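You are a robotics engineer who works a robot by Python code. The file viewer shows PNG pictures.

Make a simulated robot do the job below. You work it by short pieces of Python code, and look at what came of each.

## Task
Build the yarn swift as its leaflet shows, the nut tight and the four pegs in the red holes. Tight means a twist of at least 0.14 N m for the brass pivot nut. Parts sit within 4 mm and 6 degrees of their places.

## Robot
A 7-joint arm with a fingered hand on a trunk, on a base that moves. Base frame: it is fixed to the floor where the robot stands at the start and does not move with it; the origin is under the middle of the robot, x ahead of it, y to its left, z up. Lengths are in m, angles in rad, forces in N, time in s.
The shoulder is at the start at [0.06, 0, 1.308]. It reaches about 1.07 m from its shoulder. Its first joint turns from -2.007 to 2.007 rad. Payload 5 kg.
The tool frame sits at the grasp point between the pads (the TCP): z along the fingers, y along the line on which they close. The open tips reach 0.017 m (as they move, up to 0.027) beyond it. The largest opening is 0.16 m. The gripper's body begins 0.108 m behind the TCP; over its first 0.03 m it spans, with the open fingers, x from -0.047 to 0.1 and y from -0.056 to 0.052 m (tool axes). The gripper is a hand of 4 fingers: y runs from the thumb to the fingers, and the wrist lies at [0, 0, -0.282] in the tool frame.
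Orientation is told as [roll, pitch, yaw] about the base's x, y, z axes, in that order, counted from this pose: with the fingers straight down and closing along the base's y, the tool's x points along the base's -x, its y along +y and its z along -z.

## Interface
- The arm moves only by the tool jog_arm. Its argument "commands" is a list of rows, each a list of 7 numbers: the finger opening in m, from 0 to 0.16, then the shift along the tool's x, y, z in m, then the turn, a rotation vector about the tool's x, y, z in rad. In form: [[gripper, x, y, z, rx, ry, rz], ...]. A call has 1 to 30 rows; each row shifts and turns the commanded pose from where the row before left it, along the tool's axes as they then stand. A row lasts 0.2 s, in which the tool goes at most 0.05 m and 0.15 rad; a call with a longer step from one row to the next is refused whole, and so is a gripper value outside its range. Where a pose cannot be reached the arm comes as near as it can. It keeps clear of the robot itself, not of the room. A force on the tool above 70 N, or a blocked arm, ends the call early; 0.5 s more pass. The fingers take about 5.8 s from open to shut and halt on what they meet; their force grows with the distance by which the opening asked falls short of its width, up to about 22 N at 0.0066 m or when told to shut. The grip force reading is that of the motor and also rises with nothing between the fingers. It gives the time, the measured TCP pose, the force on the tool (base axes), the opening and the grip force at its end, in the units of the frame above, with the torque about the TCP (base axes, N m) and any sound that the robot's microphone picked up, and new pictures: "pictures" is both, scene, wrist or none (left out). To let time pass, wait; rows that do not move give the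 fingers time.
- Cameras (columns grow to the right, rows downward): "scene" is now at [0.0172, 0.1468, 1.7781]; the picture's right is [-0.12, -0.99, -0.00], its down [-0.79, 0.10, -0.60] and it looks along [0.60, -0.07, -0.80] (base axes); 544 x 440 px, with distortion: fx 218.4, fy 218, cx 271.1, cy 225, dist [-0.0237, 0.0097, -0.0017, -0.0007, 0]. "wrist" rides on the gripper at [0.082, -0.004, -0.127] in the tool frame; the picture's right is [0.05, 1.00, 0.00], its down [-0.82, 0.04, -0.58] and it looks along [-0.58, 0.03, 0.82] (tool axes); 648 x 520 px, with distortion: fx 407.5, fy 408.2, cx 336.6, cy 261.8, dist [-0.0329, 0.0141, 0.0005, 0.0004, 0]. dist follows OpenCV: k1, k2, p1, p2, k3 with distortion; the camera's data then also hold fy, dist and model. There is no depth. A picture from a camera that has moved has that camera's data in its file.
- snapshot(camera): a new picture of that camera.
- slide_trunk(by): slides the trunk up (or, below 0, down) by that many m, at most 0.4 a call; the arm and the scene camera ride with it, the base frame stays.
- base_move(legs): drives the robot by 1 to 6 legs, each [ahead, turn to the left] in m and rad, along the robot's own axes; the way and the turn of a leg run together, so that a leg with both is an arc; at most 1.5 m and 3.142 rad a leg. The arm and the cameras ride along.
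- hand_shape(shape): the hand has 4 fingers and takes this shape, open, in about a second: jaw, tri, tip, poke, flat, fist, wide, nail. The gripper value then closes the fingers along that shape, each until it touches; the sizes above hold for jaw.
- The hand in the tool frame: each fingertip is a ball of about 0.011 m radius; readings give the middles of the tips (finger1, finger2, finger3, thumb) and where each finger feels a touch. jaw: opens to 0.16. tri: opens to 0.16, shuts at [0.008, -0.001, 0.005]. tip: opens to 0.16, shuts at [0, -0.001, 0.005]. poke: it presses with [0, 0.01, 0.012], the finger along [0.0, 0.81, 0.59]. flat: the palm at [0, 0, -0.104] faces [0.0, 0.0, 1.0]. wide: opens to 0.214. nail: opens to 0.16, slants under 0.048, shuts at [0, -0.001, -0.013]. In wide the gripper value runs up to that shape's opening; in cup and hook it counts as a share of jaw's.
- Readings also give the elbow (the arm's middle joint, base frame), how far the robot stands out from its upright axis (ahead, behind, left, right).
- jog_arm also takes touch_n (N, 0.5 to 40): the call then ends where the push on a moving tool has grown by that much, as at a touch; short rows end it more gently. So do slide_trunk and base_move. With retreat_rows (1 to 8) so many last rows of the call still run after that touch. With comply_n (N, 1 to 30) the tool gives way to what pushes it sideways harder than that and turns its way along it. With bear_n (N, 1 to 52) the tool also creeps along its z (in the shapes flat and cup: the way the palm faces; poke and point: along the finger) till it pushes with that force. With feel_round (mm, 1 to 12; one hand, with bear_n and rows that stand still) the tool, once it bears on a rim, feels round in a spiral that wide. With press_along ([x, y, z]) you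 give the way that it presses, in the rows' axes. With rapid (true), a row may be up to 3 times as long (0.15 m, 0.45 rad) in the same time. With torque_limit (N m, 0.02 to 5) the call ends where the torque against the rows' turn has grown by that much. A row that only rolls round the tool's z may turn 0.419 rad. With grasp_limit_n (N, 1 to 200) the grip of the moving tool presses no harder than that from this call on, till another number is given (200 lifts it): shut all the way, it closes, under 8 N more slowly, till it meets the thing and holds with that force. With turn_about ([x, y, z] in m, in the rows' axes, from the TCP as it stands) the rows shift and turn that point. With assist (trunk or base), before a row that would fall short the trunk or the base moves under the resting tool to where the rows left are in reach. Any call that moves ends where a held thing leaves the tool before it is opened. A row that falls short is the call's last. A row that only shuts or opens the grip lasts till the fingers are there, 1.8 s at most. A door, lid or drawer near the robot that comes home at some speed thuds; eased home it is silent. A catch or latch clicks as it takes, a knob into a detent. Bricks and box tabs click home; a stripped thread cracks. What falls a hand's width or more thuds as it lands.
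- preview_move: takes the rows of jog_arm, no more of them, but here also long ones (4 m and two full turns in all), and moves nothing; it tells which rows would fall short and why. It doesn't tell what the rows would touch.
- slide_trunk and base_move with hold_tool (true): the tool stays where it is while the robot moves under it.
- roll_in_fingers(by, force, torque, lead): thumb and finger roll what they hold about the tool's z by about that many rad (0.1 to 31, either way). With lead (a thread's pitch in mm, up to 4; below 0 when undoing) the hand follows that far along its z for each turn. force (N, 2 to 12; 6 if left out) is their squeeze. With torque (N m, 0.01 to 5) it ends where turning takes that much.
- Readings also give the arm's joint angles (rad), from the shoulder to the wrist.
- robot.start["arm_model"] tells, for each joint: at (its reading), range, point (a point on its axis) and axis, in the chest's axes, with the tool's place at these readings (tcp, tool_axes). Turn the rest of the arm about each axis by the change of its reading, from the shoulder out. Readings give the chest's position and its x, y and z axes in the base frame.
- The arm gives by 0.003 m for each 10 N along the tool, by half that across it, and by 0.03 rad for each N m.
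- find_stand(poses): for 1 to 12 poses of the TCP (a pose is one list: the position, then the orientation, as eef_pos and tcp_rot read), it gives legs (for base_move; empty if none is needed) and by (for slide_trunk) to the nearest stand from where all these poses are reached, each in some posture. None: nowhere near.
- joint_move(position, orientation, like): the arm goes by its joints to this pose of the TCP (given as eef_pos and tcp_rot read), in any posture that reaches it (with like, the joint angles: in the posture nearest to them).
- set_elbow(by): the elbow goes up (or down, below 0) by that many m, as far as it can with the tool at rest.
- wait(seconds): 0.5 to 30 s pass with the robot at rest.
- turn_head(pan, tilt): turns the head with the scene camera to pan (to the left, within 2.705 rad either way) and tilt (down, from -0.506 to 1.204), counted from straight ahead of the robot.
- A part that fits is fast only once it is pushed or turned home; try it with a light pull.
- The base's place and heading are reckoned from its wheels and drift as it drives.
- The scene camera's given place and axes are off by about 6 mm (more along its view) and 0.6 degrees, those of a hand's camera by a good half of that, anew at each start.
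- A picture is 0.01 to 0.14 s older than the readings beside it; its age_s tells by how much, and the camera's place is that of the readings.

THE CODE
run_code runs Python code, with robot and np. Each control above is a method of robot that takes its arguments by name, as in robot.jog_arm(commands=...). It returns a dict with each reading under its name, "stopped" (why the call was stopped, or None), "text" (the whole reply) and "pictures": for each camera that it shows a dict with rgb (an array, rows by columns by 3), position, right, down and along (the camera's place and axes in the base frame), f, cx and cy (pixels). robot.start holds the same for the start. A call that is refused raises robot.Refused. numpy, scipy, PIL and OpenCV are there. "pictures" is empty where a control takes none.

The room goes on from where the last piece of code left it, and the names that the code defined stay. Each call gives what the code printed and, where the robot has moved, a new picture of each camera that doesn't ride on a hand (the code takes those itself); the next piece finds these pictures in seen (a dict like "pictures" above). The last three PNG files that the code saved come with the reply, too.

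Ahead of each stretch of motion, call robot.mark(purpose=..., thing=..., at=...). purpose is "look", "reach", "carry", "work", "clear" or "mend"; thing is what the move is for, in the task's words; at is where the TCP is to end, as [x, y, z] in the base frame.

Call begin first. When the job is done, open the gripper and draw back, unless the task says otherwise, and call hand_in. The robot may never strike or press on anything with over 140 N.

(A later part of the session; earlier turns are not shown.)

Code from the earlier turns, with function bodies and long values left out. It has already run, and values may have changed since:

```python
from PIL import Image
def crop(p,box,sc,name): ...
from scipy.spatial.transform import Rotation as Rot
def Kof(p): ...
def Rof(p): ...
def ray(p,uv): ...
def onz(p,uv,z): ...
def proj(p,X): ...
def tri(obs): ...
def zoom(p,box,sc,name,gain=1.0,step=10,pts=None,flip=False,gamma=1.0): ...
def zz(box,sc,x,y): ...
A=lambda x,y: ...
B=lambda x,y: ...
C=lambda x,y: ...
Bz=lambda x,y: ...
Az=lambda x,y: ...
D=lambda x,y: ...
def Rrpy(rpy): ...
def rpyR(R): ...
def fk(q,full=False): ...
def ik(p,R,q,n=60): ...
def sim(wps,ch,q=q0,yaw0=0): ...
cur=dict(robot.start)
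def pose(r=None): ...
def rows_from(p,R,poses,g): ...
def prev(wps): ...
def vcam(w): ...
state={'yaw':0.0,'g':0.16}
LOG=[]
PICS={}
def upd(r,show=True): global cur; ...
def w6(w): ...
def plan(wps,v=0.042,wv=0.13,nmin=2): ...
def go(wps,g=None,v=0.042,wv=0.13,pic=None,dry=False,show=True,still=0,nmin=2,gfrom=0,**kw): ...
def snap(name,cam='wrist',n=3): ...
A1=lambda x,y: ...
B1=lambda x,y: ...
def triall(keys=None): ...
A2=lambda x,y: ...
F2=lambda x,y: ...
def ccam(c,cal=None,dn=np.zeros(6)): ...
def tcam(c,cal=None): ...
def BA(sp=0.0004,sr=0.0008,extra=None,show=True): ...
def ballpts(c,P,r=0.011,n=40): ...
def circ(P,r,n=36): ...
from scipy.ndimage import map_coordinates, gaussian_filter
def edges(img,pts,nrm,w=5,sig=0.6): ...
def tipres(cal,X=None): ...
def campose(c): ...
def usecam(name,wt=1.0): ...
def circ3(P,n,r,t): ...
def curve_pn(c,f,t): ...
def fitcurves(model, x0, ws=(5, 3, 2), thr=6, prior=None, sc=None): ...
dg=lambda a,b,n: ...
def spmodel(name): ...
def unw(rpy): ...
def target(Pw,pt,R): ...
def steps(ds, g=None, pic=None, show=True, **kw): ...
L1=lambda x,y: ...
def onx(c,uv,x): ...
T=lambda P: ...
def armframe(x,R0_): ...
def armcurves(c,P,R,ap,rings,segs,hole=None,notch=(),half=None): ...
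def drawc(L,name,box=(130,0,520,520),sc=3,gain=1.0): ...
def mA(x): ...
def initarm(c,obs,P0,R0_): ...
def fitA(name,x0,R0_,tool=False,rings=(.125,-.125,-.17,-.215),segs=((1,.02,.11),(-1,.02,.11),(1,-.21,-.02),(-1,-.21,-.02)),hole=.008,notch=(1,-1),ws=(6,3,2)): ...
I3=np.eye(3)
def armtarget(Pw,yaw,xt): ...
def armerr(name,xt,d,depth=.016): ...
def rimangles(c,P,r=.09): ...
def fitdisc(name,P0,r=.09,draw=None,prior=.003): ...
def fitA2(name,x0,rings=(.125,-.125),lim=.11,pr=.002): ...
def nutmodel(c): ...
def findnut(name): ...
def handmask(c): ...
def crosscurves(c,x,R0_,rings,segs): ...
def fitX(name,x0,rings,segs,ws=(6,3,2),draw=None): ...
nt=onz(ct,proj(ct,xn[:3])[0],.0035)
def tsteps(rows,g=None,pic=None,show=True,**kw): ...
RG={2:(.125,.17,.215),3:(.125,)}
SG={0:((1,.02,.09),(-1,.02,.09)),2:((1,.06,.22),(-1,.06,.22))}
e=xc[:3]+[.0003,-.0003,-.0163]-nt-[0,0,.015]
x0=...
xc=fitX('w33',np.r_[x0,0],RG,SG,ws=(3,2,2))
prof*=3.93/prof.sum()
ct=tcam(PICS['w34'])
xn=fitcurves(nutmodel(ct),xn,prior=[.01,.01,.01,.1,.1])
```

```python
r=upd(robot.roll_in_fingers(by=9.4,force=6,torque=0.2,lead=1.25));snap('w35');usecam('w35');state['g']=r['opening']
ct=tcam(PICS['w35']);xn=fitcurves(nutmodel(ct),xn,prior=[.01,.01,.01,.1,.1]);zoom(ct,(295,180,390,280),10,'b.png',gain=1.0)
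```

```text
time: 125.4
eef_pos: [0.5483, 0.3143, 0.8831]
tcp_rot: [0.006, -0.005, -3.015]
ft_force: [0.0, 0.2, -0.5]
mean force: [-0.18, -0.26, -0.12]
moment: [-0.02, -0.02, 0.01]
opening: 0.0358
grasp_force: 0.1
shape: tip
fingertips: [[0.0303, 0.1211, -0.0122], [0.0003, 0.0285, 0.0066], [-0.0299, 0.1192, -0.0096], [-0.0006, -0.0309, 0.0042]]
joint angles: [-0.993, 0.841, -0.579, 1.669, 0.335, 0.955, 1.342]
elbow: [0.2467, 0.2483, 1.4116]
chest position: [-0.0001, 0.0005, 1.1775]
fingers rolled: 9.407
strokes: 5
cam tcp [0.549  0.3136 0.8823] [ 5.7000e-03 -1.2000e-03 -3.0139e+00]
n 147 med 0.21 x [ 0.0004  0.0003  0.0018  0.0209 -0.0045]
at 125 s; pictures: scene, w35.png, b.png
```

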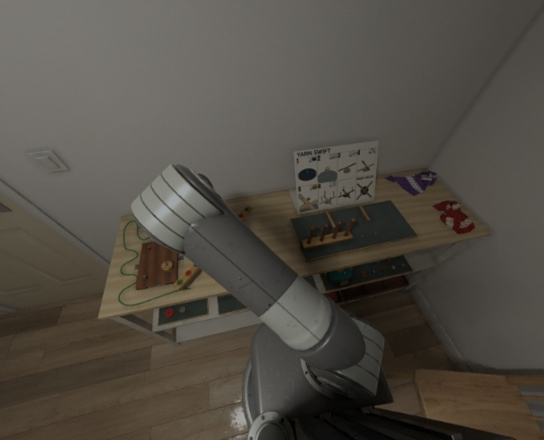

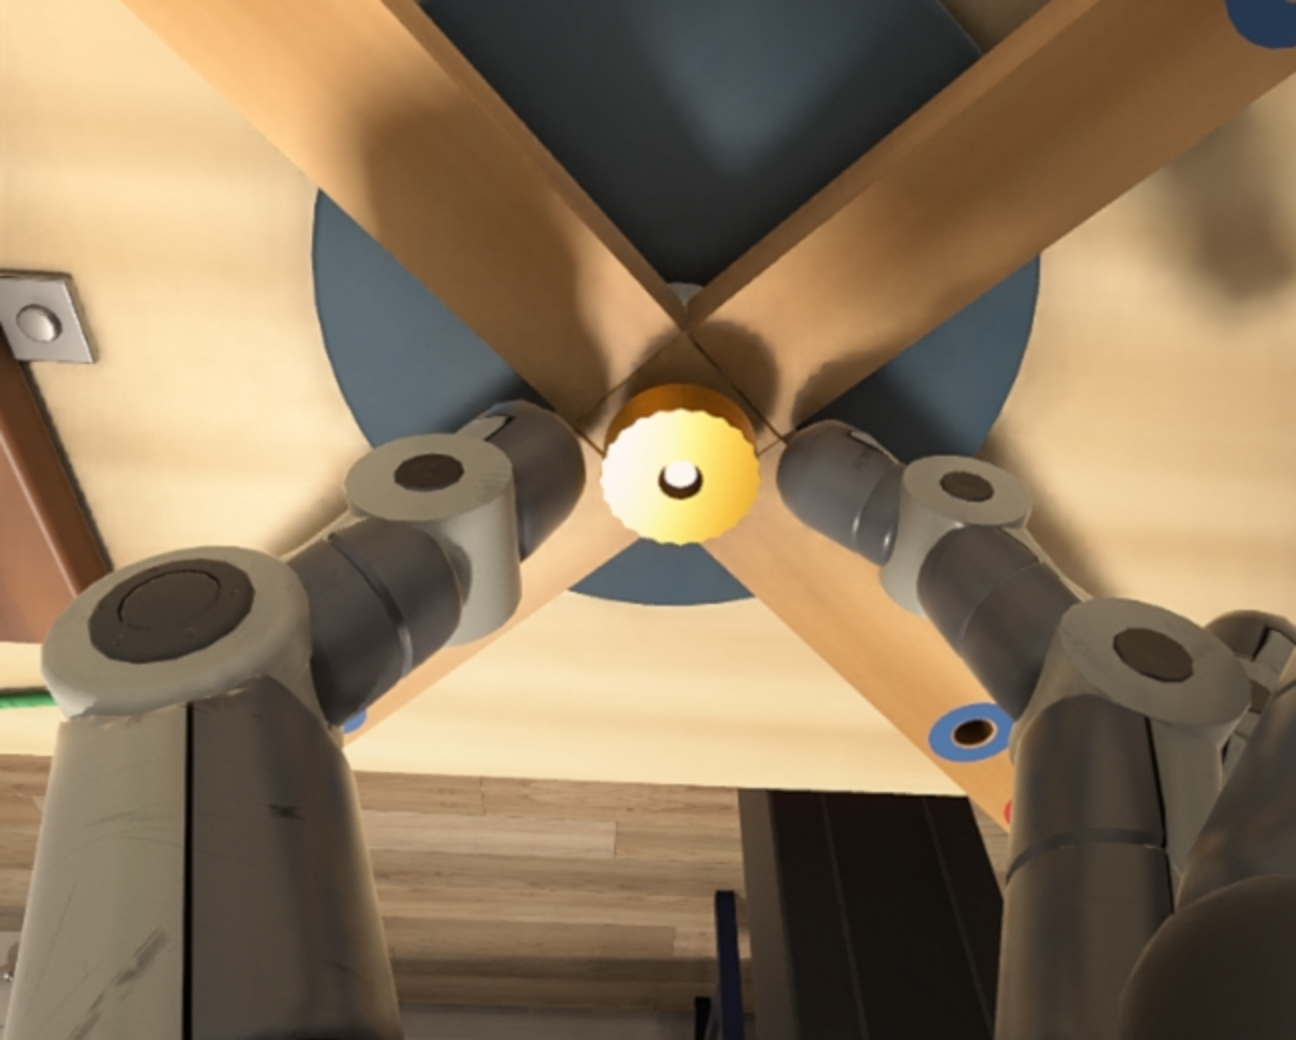

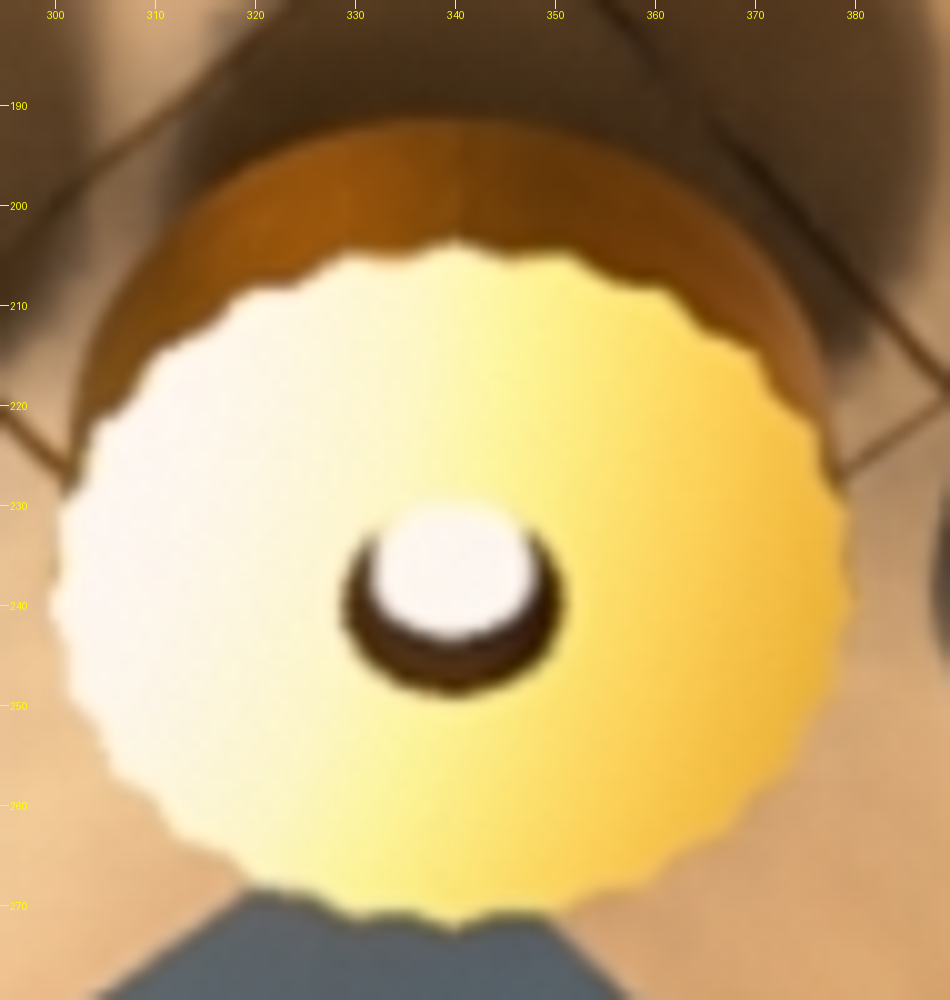

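```python
def sprof(a,mx=.39):
    n=int(np.ceil(abs(a)/mx+1.9));k=np.arange(n);pr=np.minimum(1,np.minimum((k+1)/2.8,(n-k)/3.));return pr/pr.sum()*a
def nutfit(name,x0):
    ct=tcam(PICS[name]);best=None
    import io,contextlib
    g=gaussian_filter(ct['rgb'].astype(float),(.8,.8,0));G=np.sqrt(sum(np.gradient(g[:,:,k],axis=a)**2 for k in range(3) for a in(0,1)));G=np.minimum(G,25)
    for dx in np.arange(-.005,.0051,.0005):
        for dy in np.arange(-.004,.0041,.0005):
            x=np.r_[dx,dy,x0[2],.02,-.003];P=np.vstack([proj(c,f(t)) for c,f,t in nutmodel(ct)(x)]);s=map_coordinates(G,[P[:,1],P[:,0]],order=1).mean()
            if best is None or s>best[0]:best=(s,x)
    return fitcurves(nutmodel(ct),best[1],ws=(3,2,2),prior=[.01,.01,.01,.002,.002])
ct=tcam(PICS['w35']);a=np.pi/4
x0=initarm(ct,[([-.125,0,0],F2(972,732)),([.015,-.0155,0],F2(685,331)),([0,.125,0],F2(1282,-8)),([0,-.125,0],F2(322,708))],[0,0,.021],Rot.from_rotvec([0,0,-a]).as_matrix())
tsteps([[0,0,-.0015 if i==0 else 0,0,0,q] for i,q in enumerate(sprof(-3.9))],g=.039,pic='w36',grasp_limit_n=6)
xn=nutfit('w36',xn+[0,0,.0015,0,0]);xc=fitX('w36',np.r_[xn[0]-.0004,xn[1],xn[2]+.019,0,0,cur['tcp_rot'][2]-.889,0],RG,SG,draw='a.png')
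```

```text
init [ 0.0101  0.0185  0.0323  0.2461 -0.0232  0.1574] 24.61
time: 128.2
eef_pos: [0.5479, 0.3142, 0.8848]
tcp_rot: [0.001, 0.006, 0.887]
ft_force: [-0.1, -0.1, 0.4]
moment: [0.02, -0.02, -0.01]
opening: 0.0383
grasp_force: 0.0
shape: tip
fingertips: [[0.0304, 0.1241, -0.015], [-0.0005, 0.0302, 0.007], [-0.0293, 0.1235, -0.0134], [-0.0006, -0.0319, 0.0044]]
joint angles: [-0.304, 0.784, 0.361, 1.669, -0.606, 0.892, -1.852]
elbow: [0.3384, 0.1021, 1.4253]
joints allow a turn about the tool's z of: [6.283, -1.396]
chest position: [0.0001, 0.0006, 1.1782]
cam tcp [0.5488 0.3141 0.8846] [3.000e-04 8.100e-03 8.884e-01]
n 147 med 0.2 x [-0.0008  0.0002  0.0034  0.0197 -0.0028]
n 158 med 0.07 x [-0.0012  0.0005  0.0216  0.0024 -0.0092 -0.0025  0.003 ]
at 128 s; pictures: scene, w36.png, a.png
```

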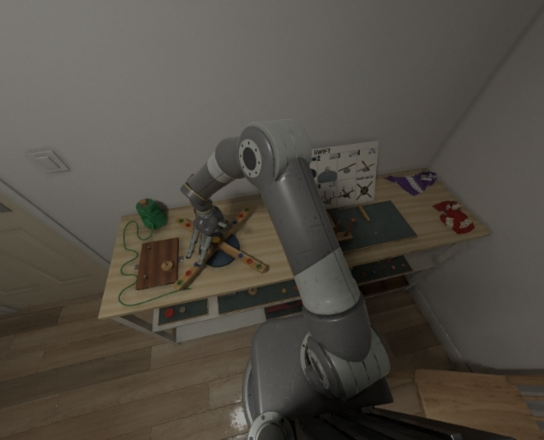

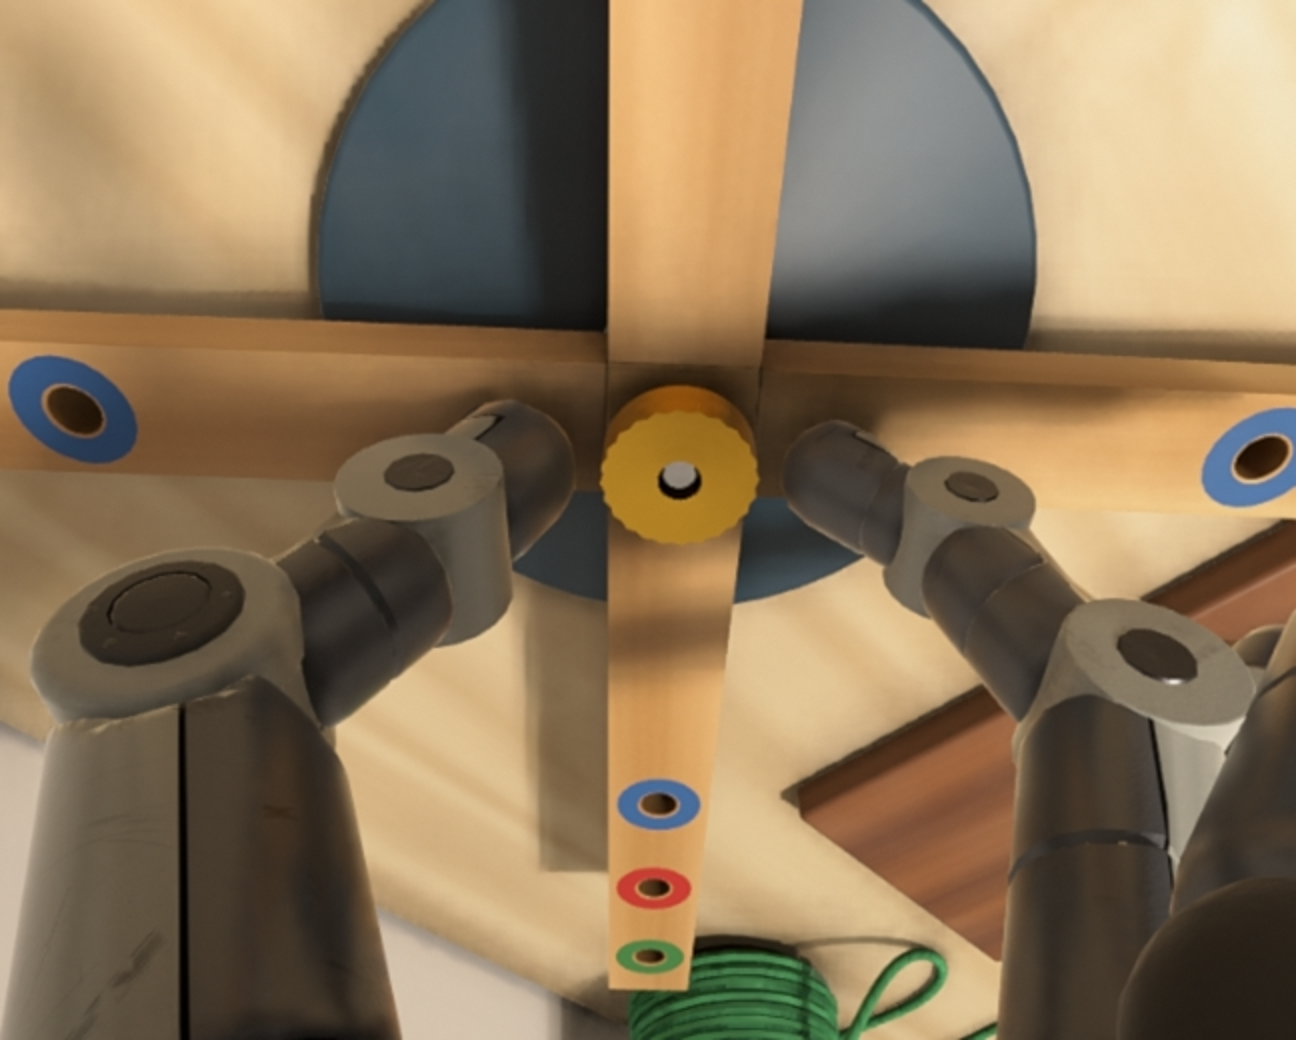

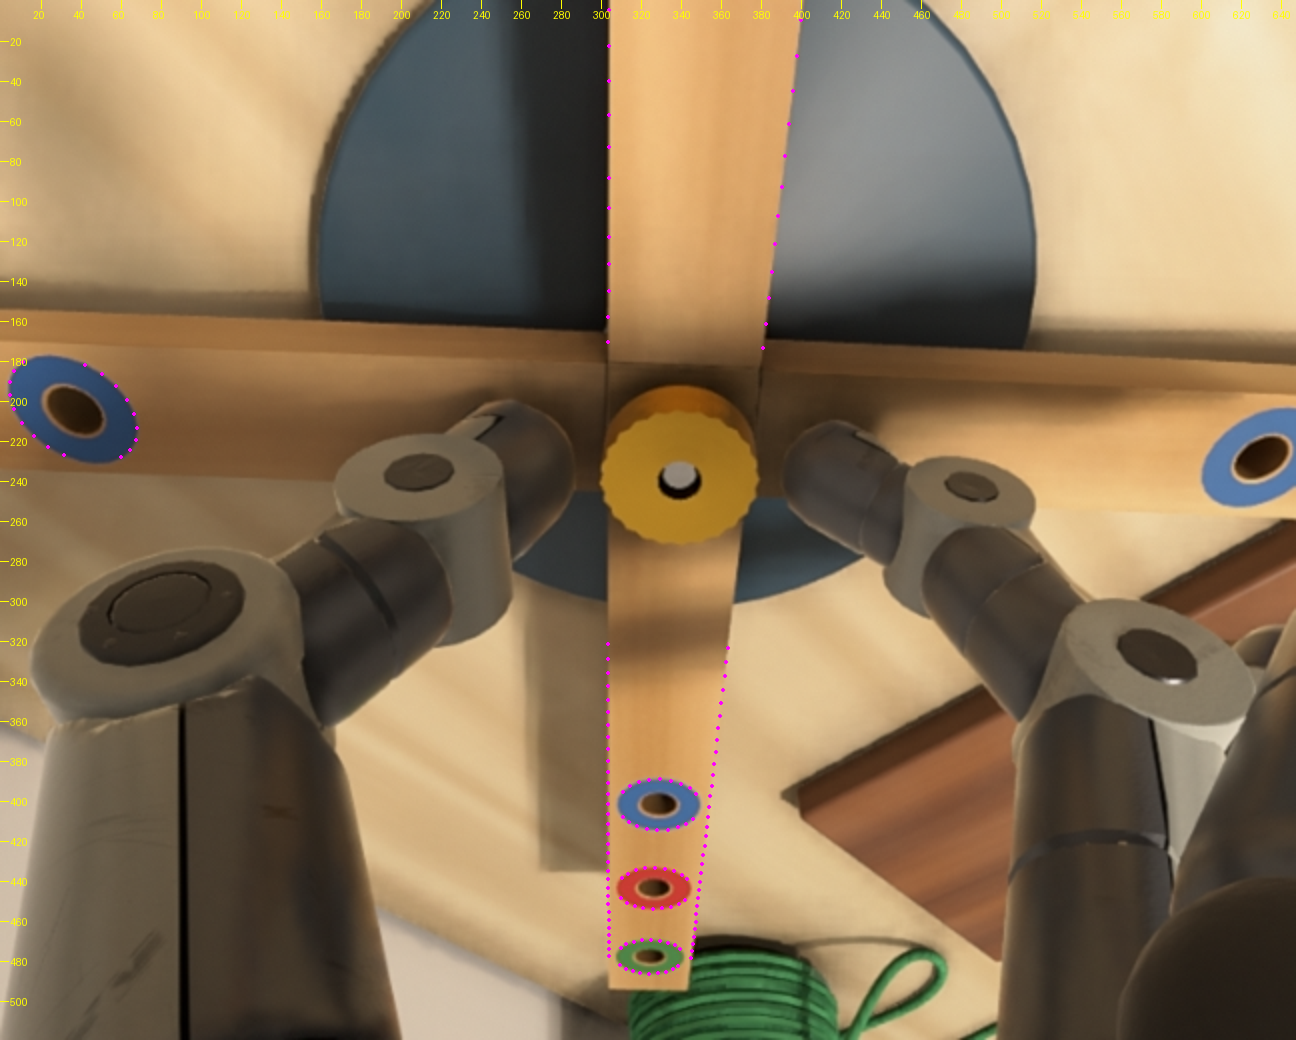

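```python
def stroke(name,a=4.7,zc=.0207,tl=.12):
    dz=float(np.clip(xc[2]-zc,-.001,.003))
    tsteps([[(xn[0]+xc[0])/2,xn[1],dz,xc[3],xc[4],0],[0,0,0]],g=.024,show=False)
    print('grip',cur['grasp_force'],cur['opening'],cur.get('touch'),cur['ft_force'])
    if cur['grasp_force']<3: tsteps([[0,0,0]]*2,show=False);print('grip',cur['grasp_force'])
    return tsteps([[0,0,q*.0001,0,0,q] for q in sprof(a,.33)],torque_limit=tl,pic=name)
r=stroke('w37')
```

```text
grip 6.1 0.0263 [None, [0.0003, 0.0149, 0.0054], None, [-0.0001, -0.0149, 0.0047]] [-1.0, 0.6, 0.2]
time: 133.0
eef_pos: [0.55, 0.3152, 0.8833]
tcp_rot: [-0.001, -0.002, 2.464]
ft_force: [1.0, -2.5, 0.6]
moment: [-0.03, -0.01, 0.01]
opening: 0.0257
grasp_force: 5.1
shape: tip
fingertips: [[0.0305, 0.1013, 0.0021], [0.0004, 0.0237, 0.0065], [-0.0291, 0.1073, -0.0014], [-0.0001, -0.0247, 0.0044]]
touch: [-, [-0.0004, 0.0157, 0.0055], -, [0.0016, -0.0152, 0.0043]]
joint angles: [-1.114, 0.913, -0.763, 1.674, 0.508, 1.037, 1.991]
elbow: [0.2279, 0.2789, 1.3929]
joints allow a turn about the tool's z of: [1.745, -6.109]
chest position: [0.0002, 0.0004, 1.1778]
cam tcp [0.5492 0.3154 0.8826] [-2.3000e-03 -9.0000e-04  2.4659e+00]
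at 133 s; pictures: scene, w37.png
```

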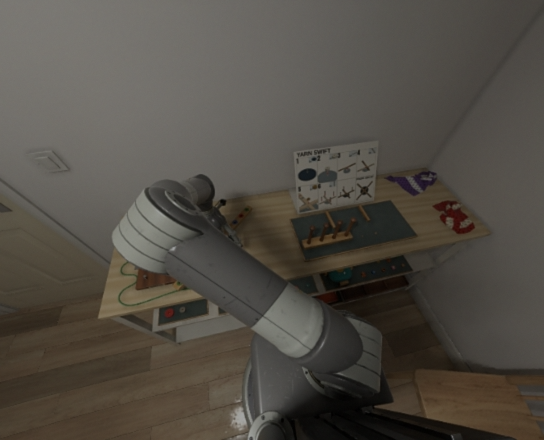

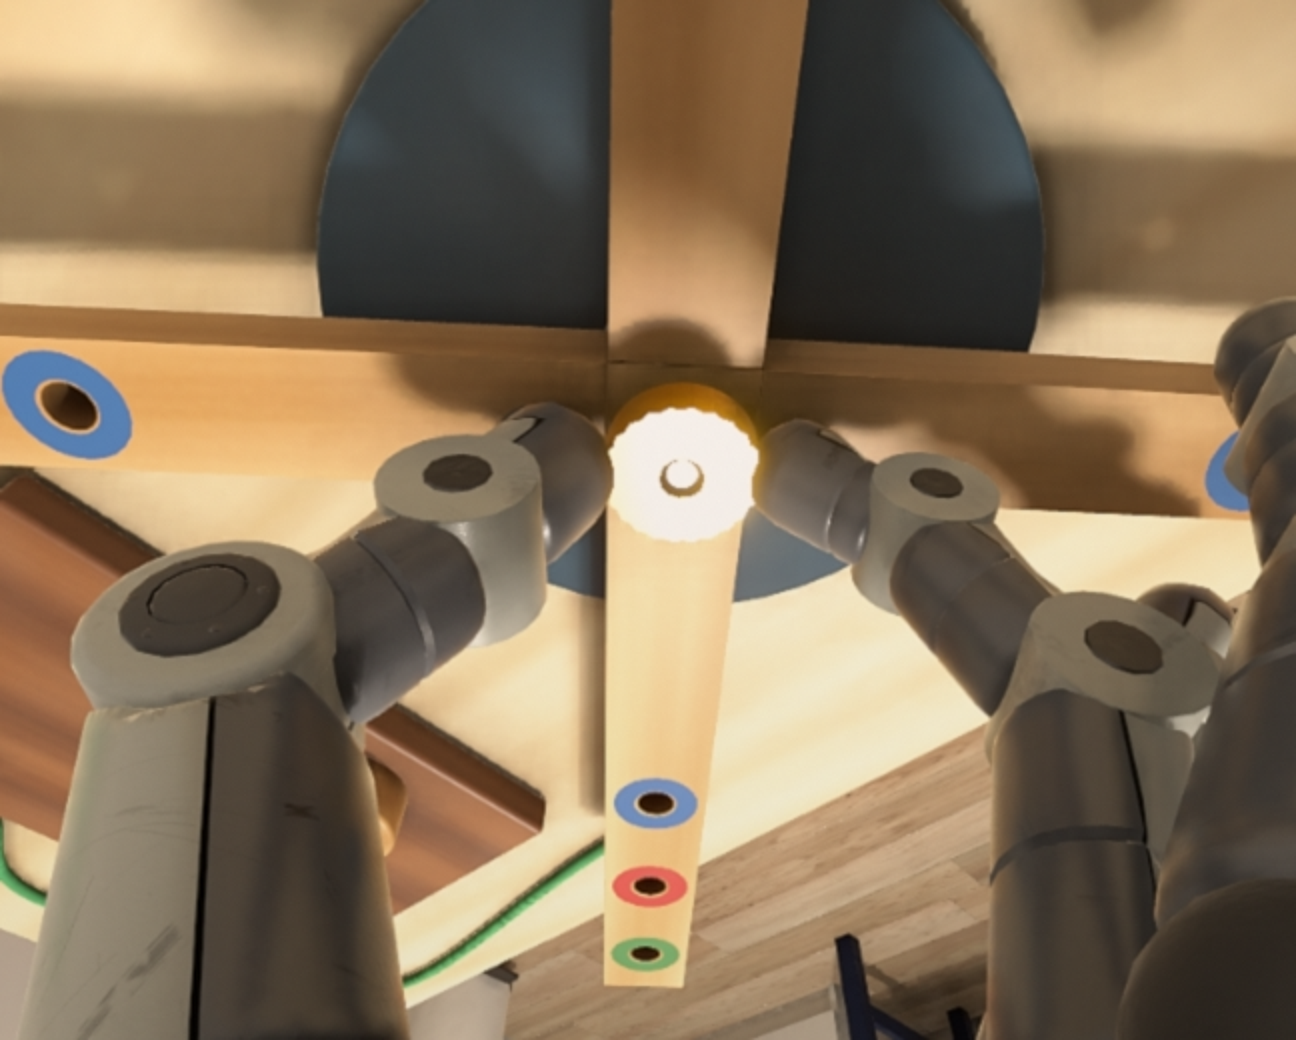

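```python
def windback(name,a=4.7):
    global xn,xc
    tsteps([[0,0,0]],g=.038,show=False)
    tsteps([[0,0,-.0012 if i==0 else 0,0,0,q] for i,q in enumerate(sprof(-a))],pic=name,show=False)
    xn=nutfit(name,np.r_[0,0,.004,0,0]);xc=fitX(name,np.r_[xn[0]-.0004,xn[1],xn[2]+.0175,0,0,cur['tcp_rot'][2]-YX,0],RG,SG,ws=(8,4,2,2))
    print('nut above arms',round(xc[2]-xn[2],4),cur['joint angles'])
    return abs(xc[0]-xn[0])<.002 and abs(xc[3])<.02 and abs(xc[4])<.02
YX=.890
if windback('w38'): r=stroke('w39',zc=.0208)
```

```text
cam tcp [0.5487 0.3149 0.8839] [ 0.0017 -0.0042  0.8868]
n 147 med 0.23 x [ 0.0007  0.0004  0.0041  0.0358 -0.0027]
n 162 med 0.07 x [ 0.0006  0.0008  0.0216  0.0008  0.0042 -0.0033  0.0015]
nut above arms 0.0175 [-0.305, 0.778, 0.356, 1.677, -0.593, 0.869, -1.848]
grip 6.3 0.028 [None, [0.0011, 0.0143, 0.0052], None, [-0.002, -0.0154, 0.0052]] [1.1, 0.4, 0.4]
time: 142.4
eef_pos: [0.5487, 0.3143, 0.884]
tcp_rot: [-0.002, -0.001, 2.461]
ft_force: [2.0, -1.4, -0.4]
moment: [-0.02, 0.0, 0.0]
opening: 0.0283
grasp_force: 5.1
shape: tip
fingertips: [[0.0296, 0.1043, 0.0018], [0.0001, 0.0231, 0.0066], [-0.0297, 0.0935, 0.0041], [-0.0001, -0.0251, 0.003]]
touch: [-, [-0.0006, 0.0147, 0.006], -, [0.0004, -0.014, 0.005]]
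joint angles: [-1.119, 0.915, -0.771, 1.676, 0.513, 1.042, 1.988]
elbow: [0.2253, 0.2807, 1.3923]
joints allow a turn about the tool's z of: [1.745, -6.109]
chest position: [0.0006, 0.0005, 1.1774]
cam tcp [0.55   0.3147 0.8829] [-1.0000e-04 -2.5000e-03  2.4641e+00]
at 142 s; pictures: scene, w38.png, w39.png
```

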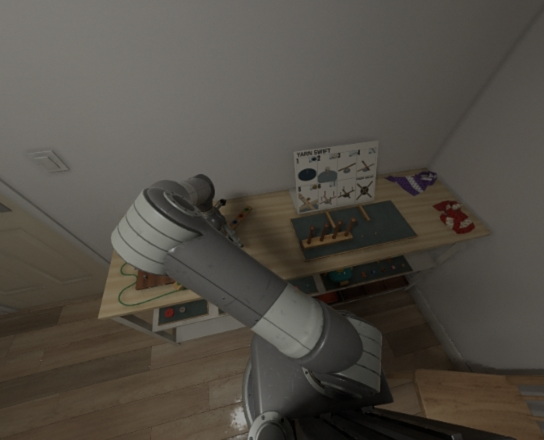

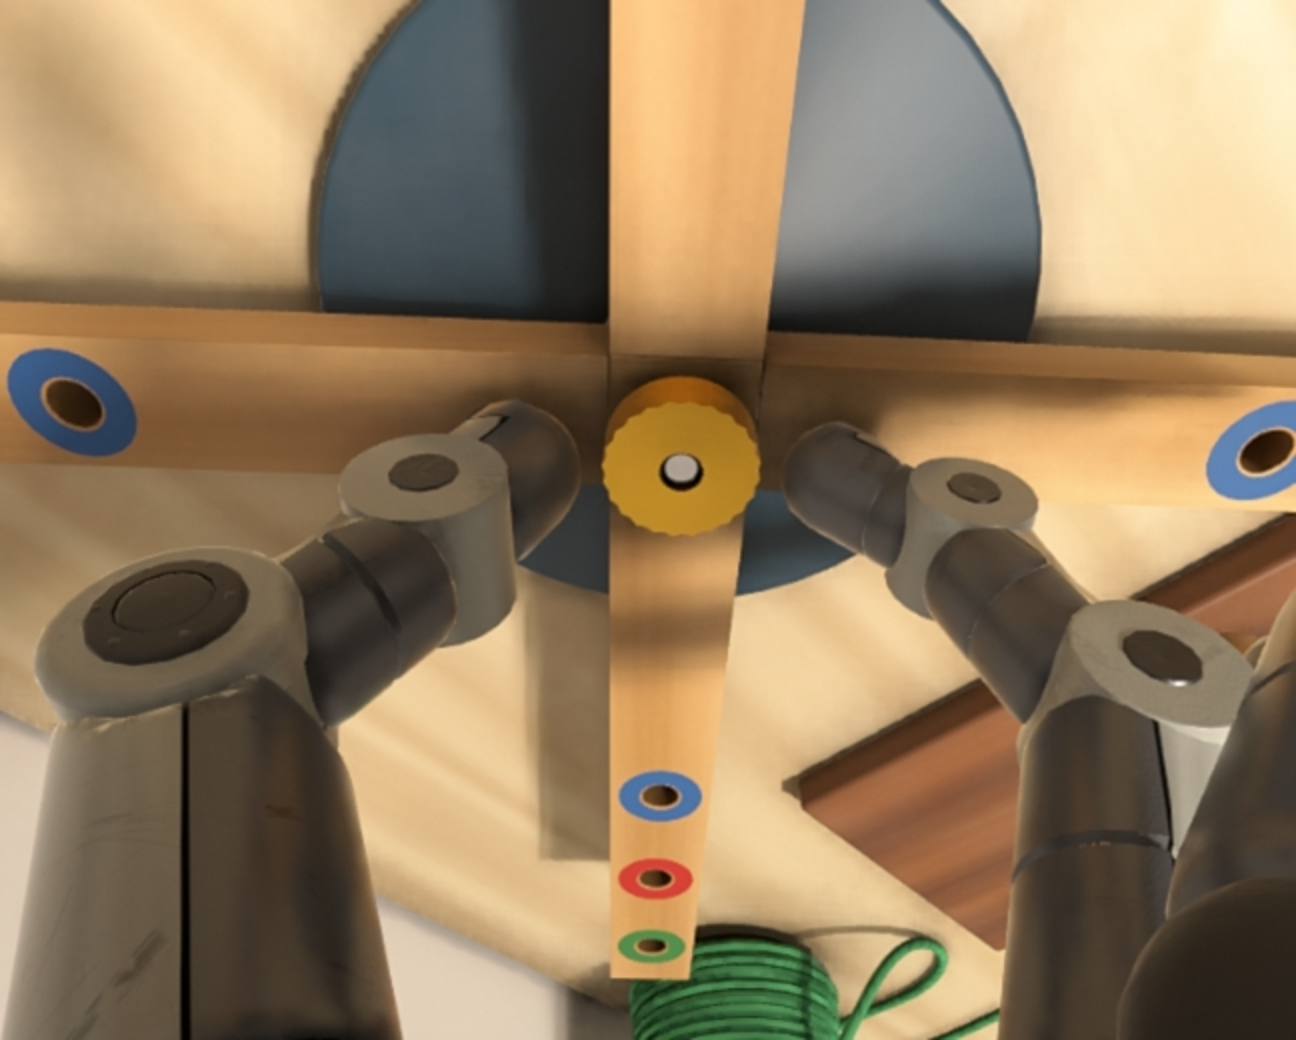

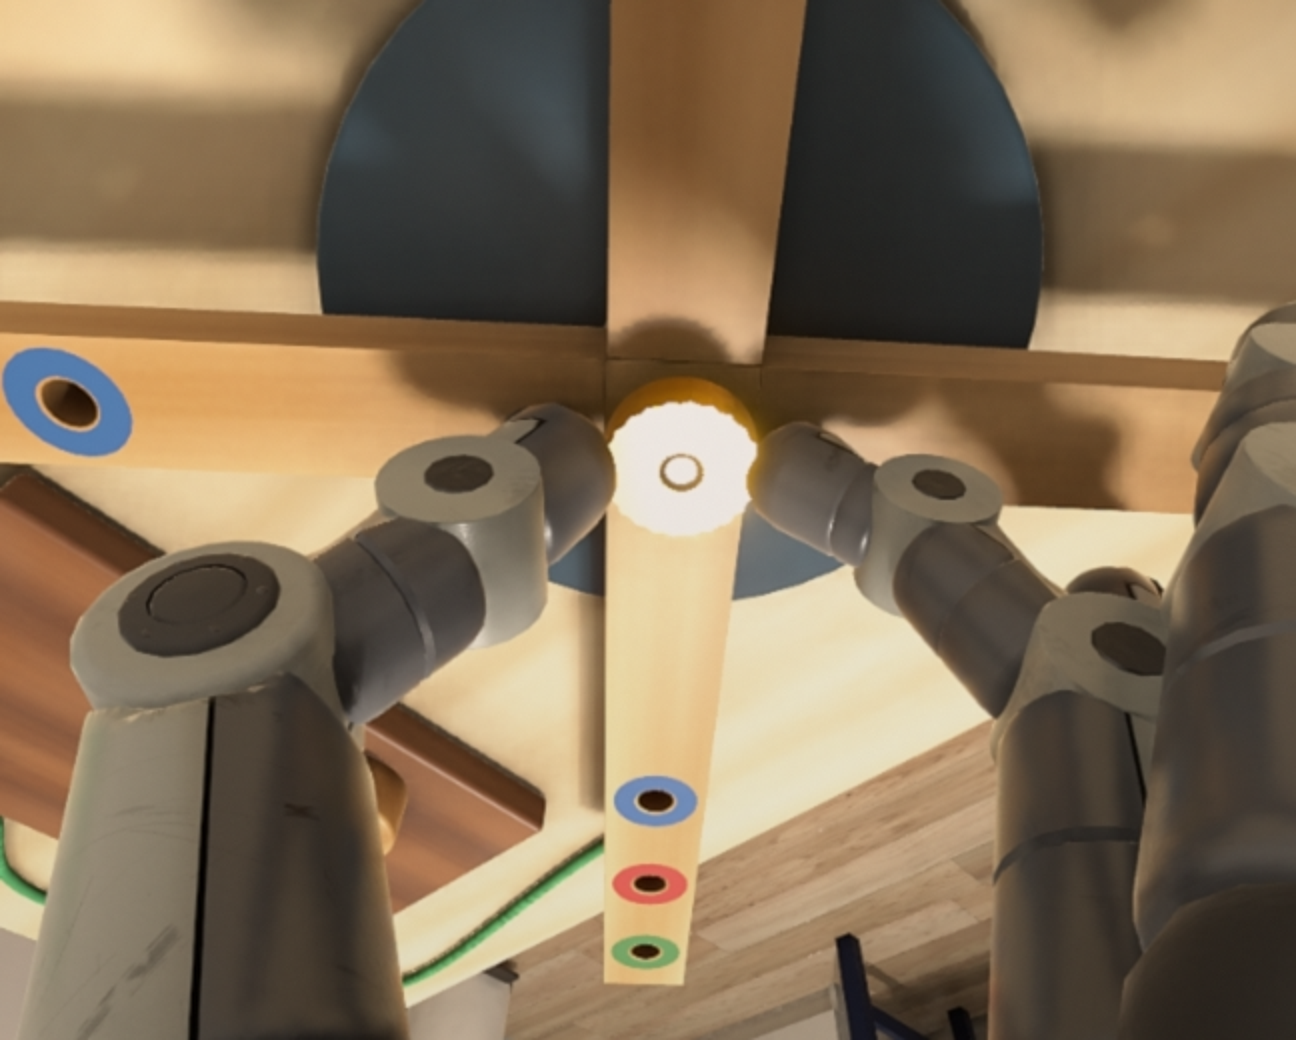

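```python
if windback('w40'): r=stroke('w41',zc=.0202)
```

```text
cam tcp [0.55   0.3157 0.8841] [-5.000e-04 -1.700e-03  8.899e-01]
n 147 med 0.21 x [ 0.0003 -0.0002  0.0047  0.03   -0.0027]
n 158 med 0.08 x [-0.0001  0.0001  0.0213  0.0003  0.001   0.0008  0.0027]
nut above arms 0.0167 [-0.304, 0.78, 0.361, 1.676, -0.602, 0.874, -1.847]
grip 6.4 0.0298 [None, [0.0011, 0.0146, 0.0048], None, [-0.0016, -0.0154, 0.0048]] [1.1, 0.0, 0.0]
time: 151.7
eef_pos: [0.5486, 0.3148, 0.8848]
tcp_rot: [0.0, -0.001, 2.459]
ft_force: [-0.2, -2.1, 0.6]
moment: [0.0, 0.04, 0.07]
opening: 0.0259
grasp_force: 5.9
shape: tip
fingertips: [[0.0301, 0.0947, 0.0041], [0.0005, 0.0225, 0.0064], [-0.0302, 0.0941, 0.0043], [0.0001, -0.0258, 0.0035]]
touch: [-, [-0.0006, 0.0151, 0.0054], -, [0.0017, -0.015, 0.0059]]
joint angles: [-1.121, 0.913, -0.771, 1.674, 0.508, 1.044, 1.993]
elbow: [0.2262, 0.2789, 1.3926]
joints allow a turn about the tool's z of: [1.745, -6.109]
chest position: [0.0015, 0.0003, 1.1778]
cam tcp [0.5488 0.3163 0.8837] [0.     0.0026 2.4617]
at 152 s; pictures: scene, w40.png, w41.png
```

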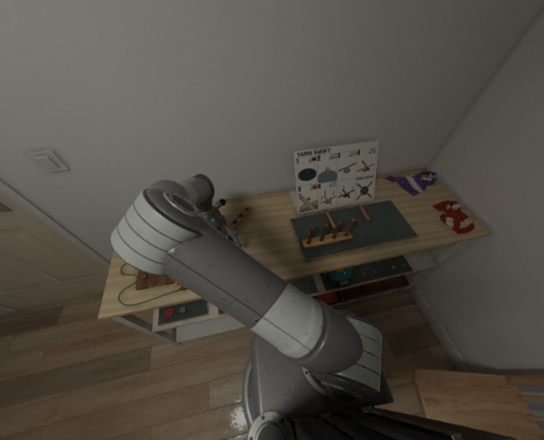

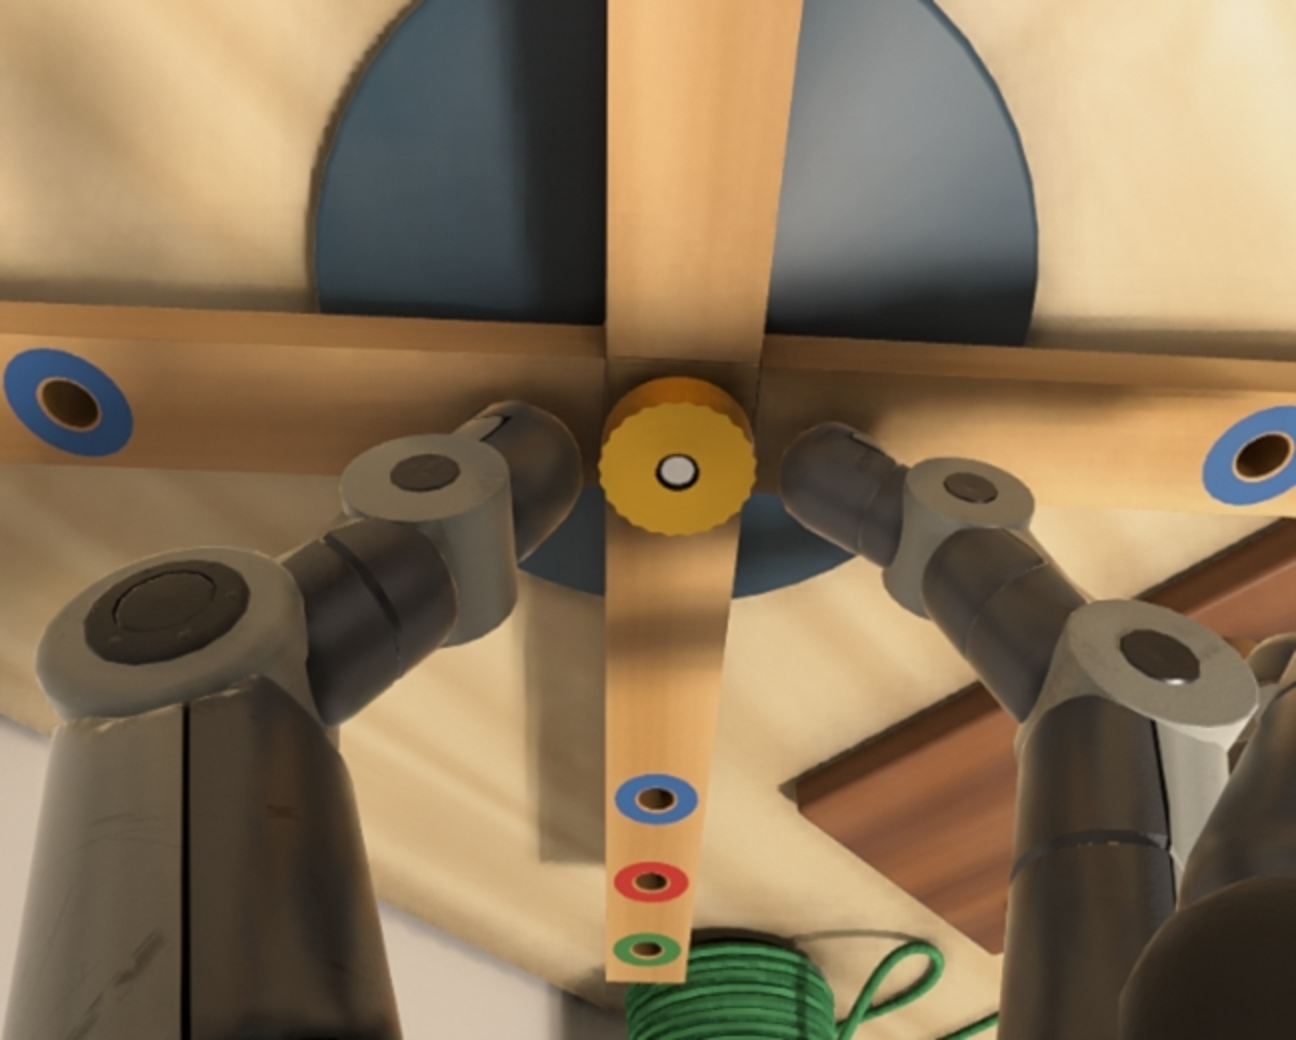

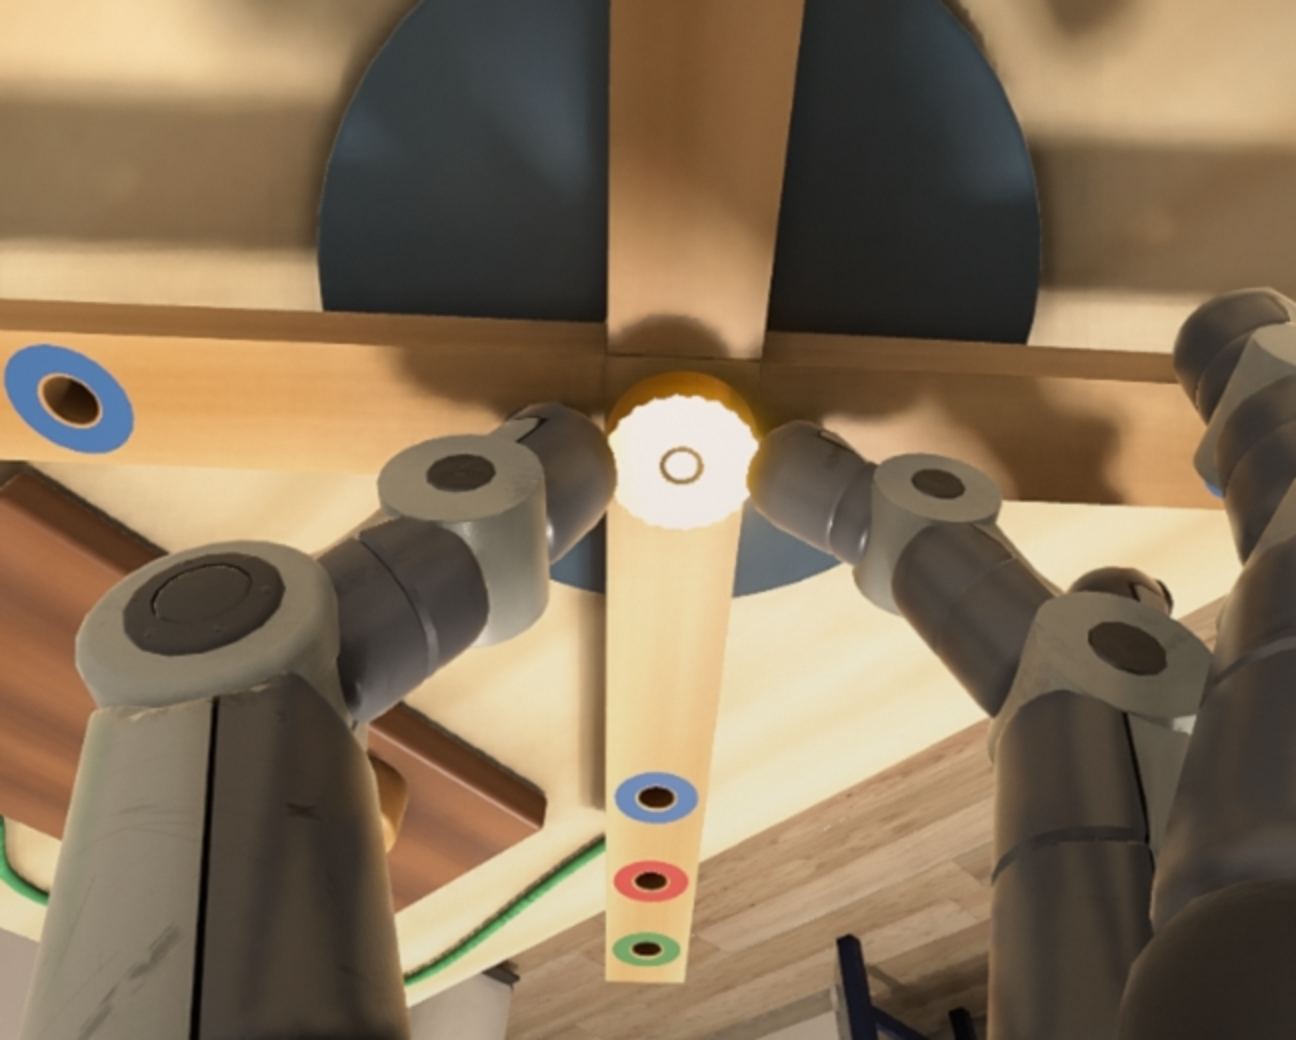

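```python
r=upd(robot.wait(seconds=0.5))
xn=nutfit('w41',np.r_[0,0,.005,0,0]);xc=fitX('w41',np.r_[xn[0]-.0004,xn[1],xn[2]+.0165,0,0,0,0],RG,SG,ws=(8,4,2,2))
ims=[PICS[n]['rgb'][175:280,290:392] for n in('w38','w39','w40','w41')]
Image.fromarray(np.vstack([np.hstack(ims[:2]),np.hstack(ims[2:])])).resize((1224,1260),Image.BICUBIC).save('a.png')
```

```text
time: 152.2
eef_pos: [0.5486, 0.3147, 0.8849]
tcp_rot: [0.0, -0.001, 2.466]
ft_force: [-0.8, -1.3, 1.3]
mean force: [-0.14, -1.31, 1.61]
moment: [0.0, 0.0, 0.08]
opening: 0.0259
grasp_force: 6.4
shape: tip
fingertips: [[0.0301, 0.0947, 0.0041], [0.0005, 0.0225, 0.0064], [-0.0302, 0.0941, 0.0043], [0.0001, -0.0258, 0.0035]]
touch: [-, [-0.0005, 0.0146, 0.0059], -, [0.0019, -0.0145, 0.0064]]
joint angles: [-1.121, 0.913, -0.771, 1.674, 0.506, 1.042, 1.99]
elbow: [0.227, 0.2758, 1.3914]
chest position: [0.0016, 0.0001, 1.1778]
n 147 med 0.17 x [ 0.0011  0.0005  0.0058  0.0153 -0.0021]
n 161 med 0.09 x [ 0.0008  0.0003  0.0216  0.0001 -0.002   0.0026 -0.0006]
at 152 s; pictures: scene, a.png
```

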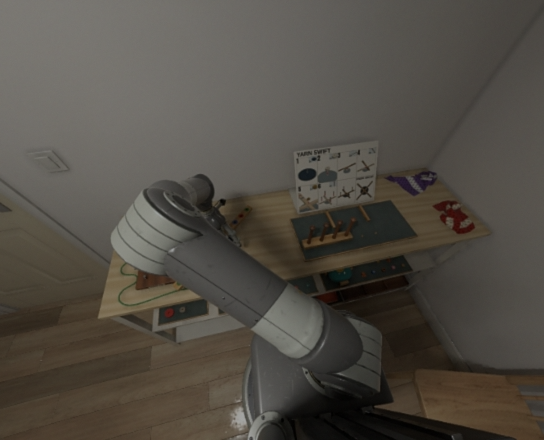

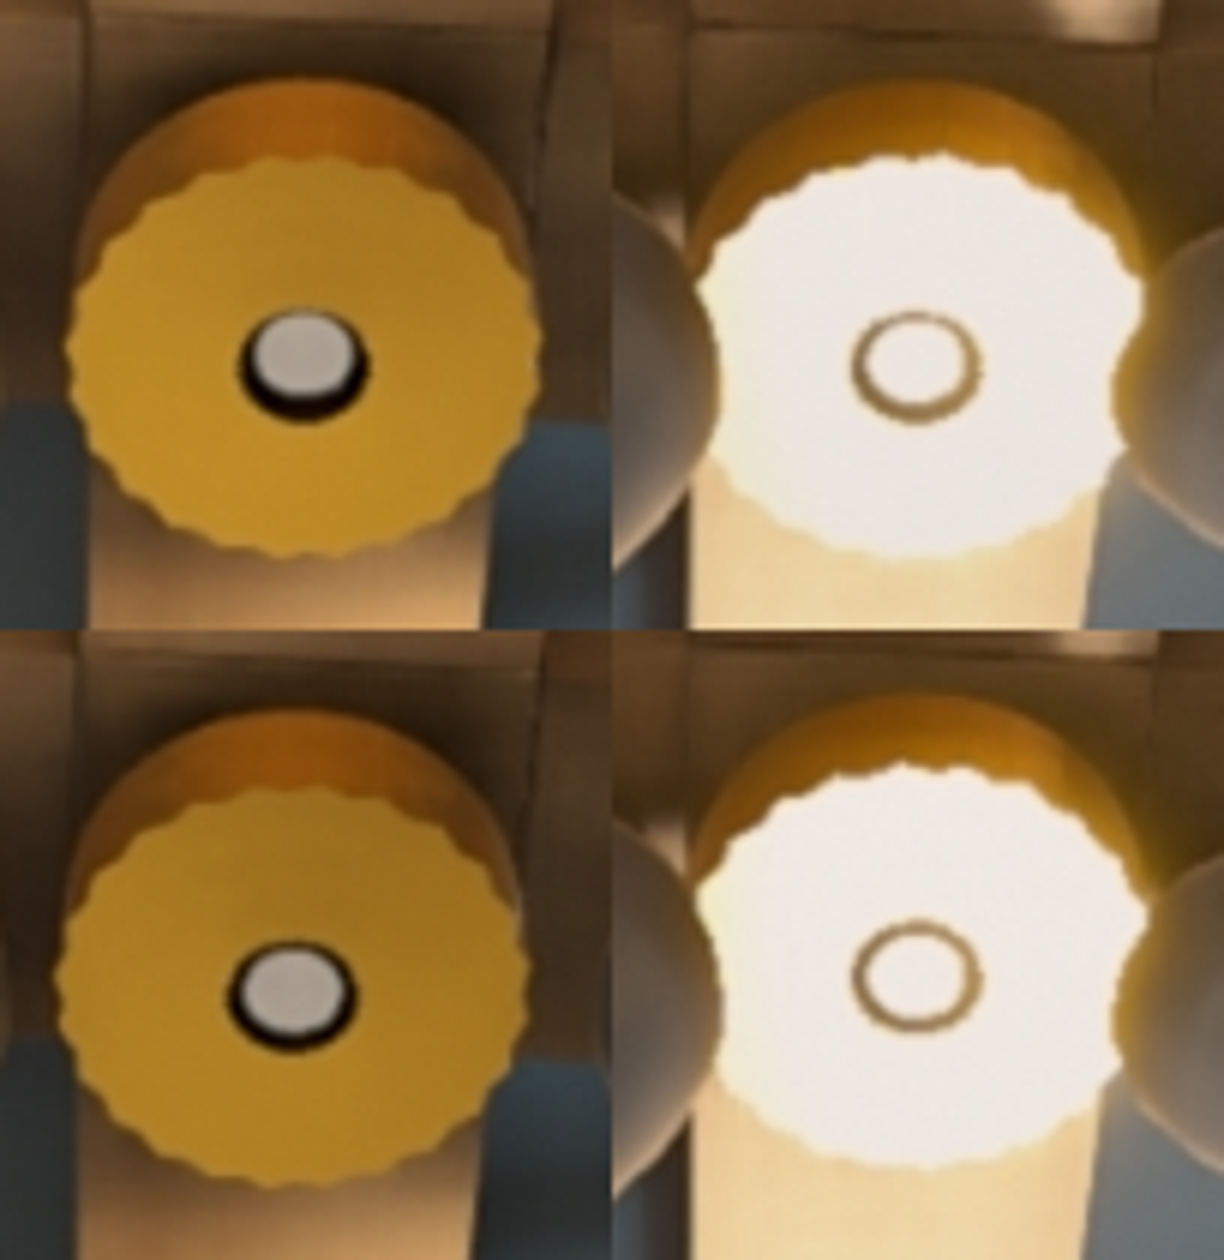

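```python
robot.mark(purpose='work',thing='brass pivot nut: tighten it',at=[.549,.3145,.882])
tsteps([[0,0,0]],g=.037,show=False)
pr=sprof(-1.05,.3)
tsteps([[0,0,.002/len(pr),0,0,q] for q in pr],pic='w42',show=False)
xn=nutfit('w42',np.r_[0,0,.0038,0,0]);print(cur.get('touch'),cur['ft_force'])
dz=float(np.clip(xn[2]-.003,0,.002))
tsteps([[xn[0],xn[1],dz],[0,0,0]],show=False)
tsteps([[0,0,0]]*2,g=.022,grasp_limit_n=14,pic='w43')
xn=nutfit('w43',np.r_[0,0,.003,0,0])
if cur['grasp_force']>9:
    r=tsteps([[0,0,0,0,0,.035]]*20,torque_limit=.19,pic='w44')
```

```text
cam tcp [0.5486 0.3157 0.88  ] [ 3.2000e-03 -1.9000e-03 -2.7686e+00]
n 147 med 0.21 x [ 0.0007  0.0017  0.003   0.0217 -0.0034]
None [-0.2, -0.3, -0.3]
time: 157.2
eef_pos: [0.5492, 0.313, 0.8829]
tcp_rot: [0.004, -0.004, -2.771]
ft_force: [-0.3, 0.7, 0.1]
mean force: [-0.13, 0.4, 0.03]
moment: [0.0, -0.04, -0.03]
opening: 0.0272
grasp_force: 14.0
shape: tip
fingertips: [[0.0305, 0.1054, -0.0003], [-0.0002, 0.021, 0.0048], [-0.03, 0.1038, 0.0], [0.0002, -0.0255, 0.0042]]
touch: [-, [0.0017, 0.0142, 0.0044], -, [-0.0014, -0.016, 0.0043]]
joint angles: [-0.939, 0.82, -0.504, 1.67, 0.272, 0.923, 1.155]
elbow: [0.2572, 0.238, 1.4139]
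joints allow a turn about the tool's z of: [2.793, -5.061]
chest position: [0.0017, 0.0003, 1.1777]
cam tcp [0.5507 0.3135 0.8802] [ 2.6000e-03 -1.6000e-03 -2.7729e+00]
n 147 med 0.16 x [ 0.0001 -0.0008  0.0022  0.0208 -0.0036]
time: 163.3
eef_pos: [0.5506, 0.3134, 0.8824]
tcp_rot: [0.004, 0.003, 2.985]
ft_force: [-0.2, -1.1, 0.6]
moment: [-0.02, 0.0, 0.15]
opening: 0.0264
grasp_force: 13.9
shape: tip
fingertips: [[0.0305, 0.0948, 0.0033], [-0.0002, 0.021, 0.0048], [-0.0296, 0.095, 0.0041], [0.0007, -0.0256, 0.0036]]
touch: [-, [-0.0008, 0.0144, 0.0059], -, [0.0, -0.0143, 0.0037]]
joint angles: [-1.03, 0.86, -0.634, 1.672, 0.393, 0.969, 1.58]
elbow: [0.2423, 0.2569, 1.4056]
joints allow a turn about the tool's z of: [2.269, -5.585]
chest position: [0.0016, 0.0002, 1.1778]
stopped in row 16: the torque grew by the amount asked; the commanded pose is now the measured one
cam tcp [0.5504 0.3137 0.8809] [1.6000e-03 2.0000e-03 2.9845e+00]
at 163 s; pictures: scene, w42.png, w43.png, w44.png
```

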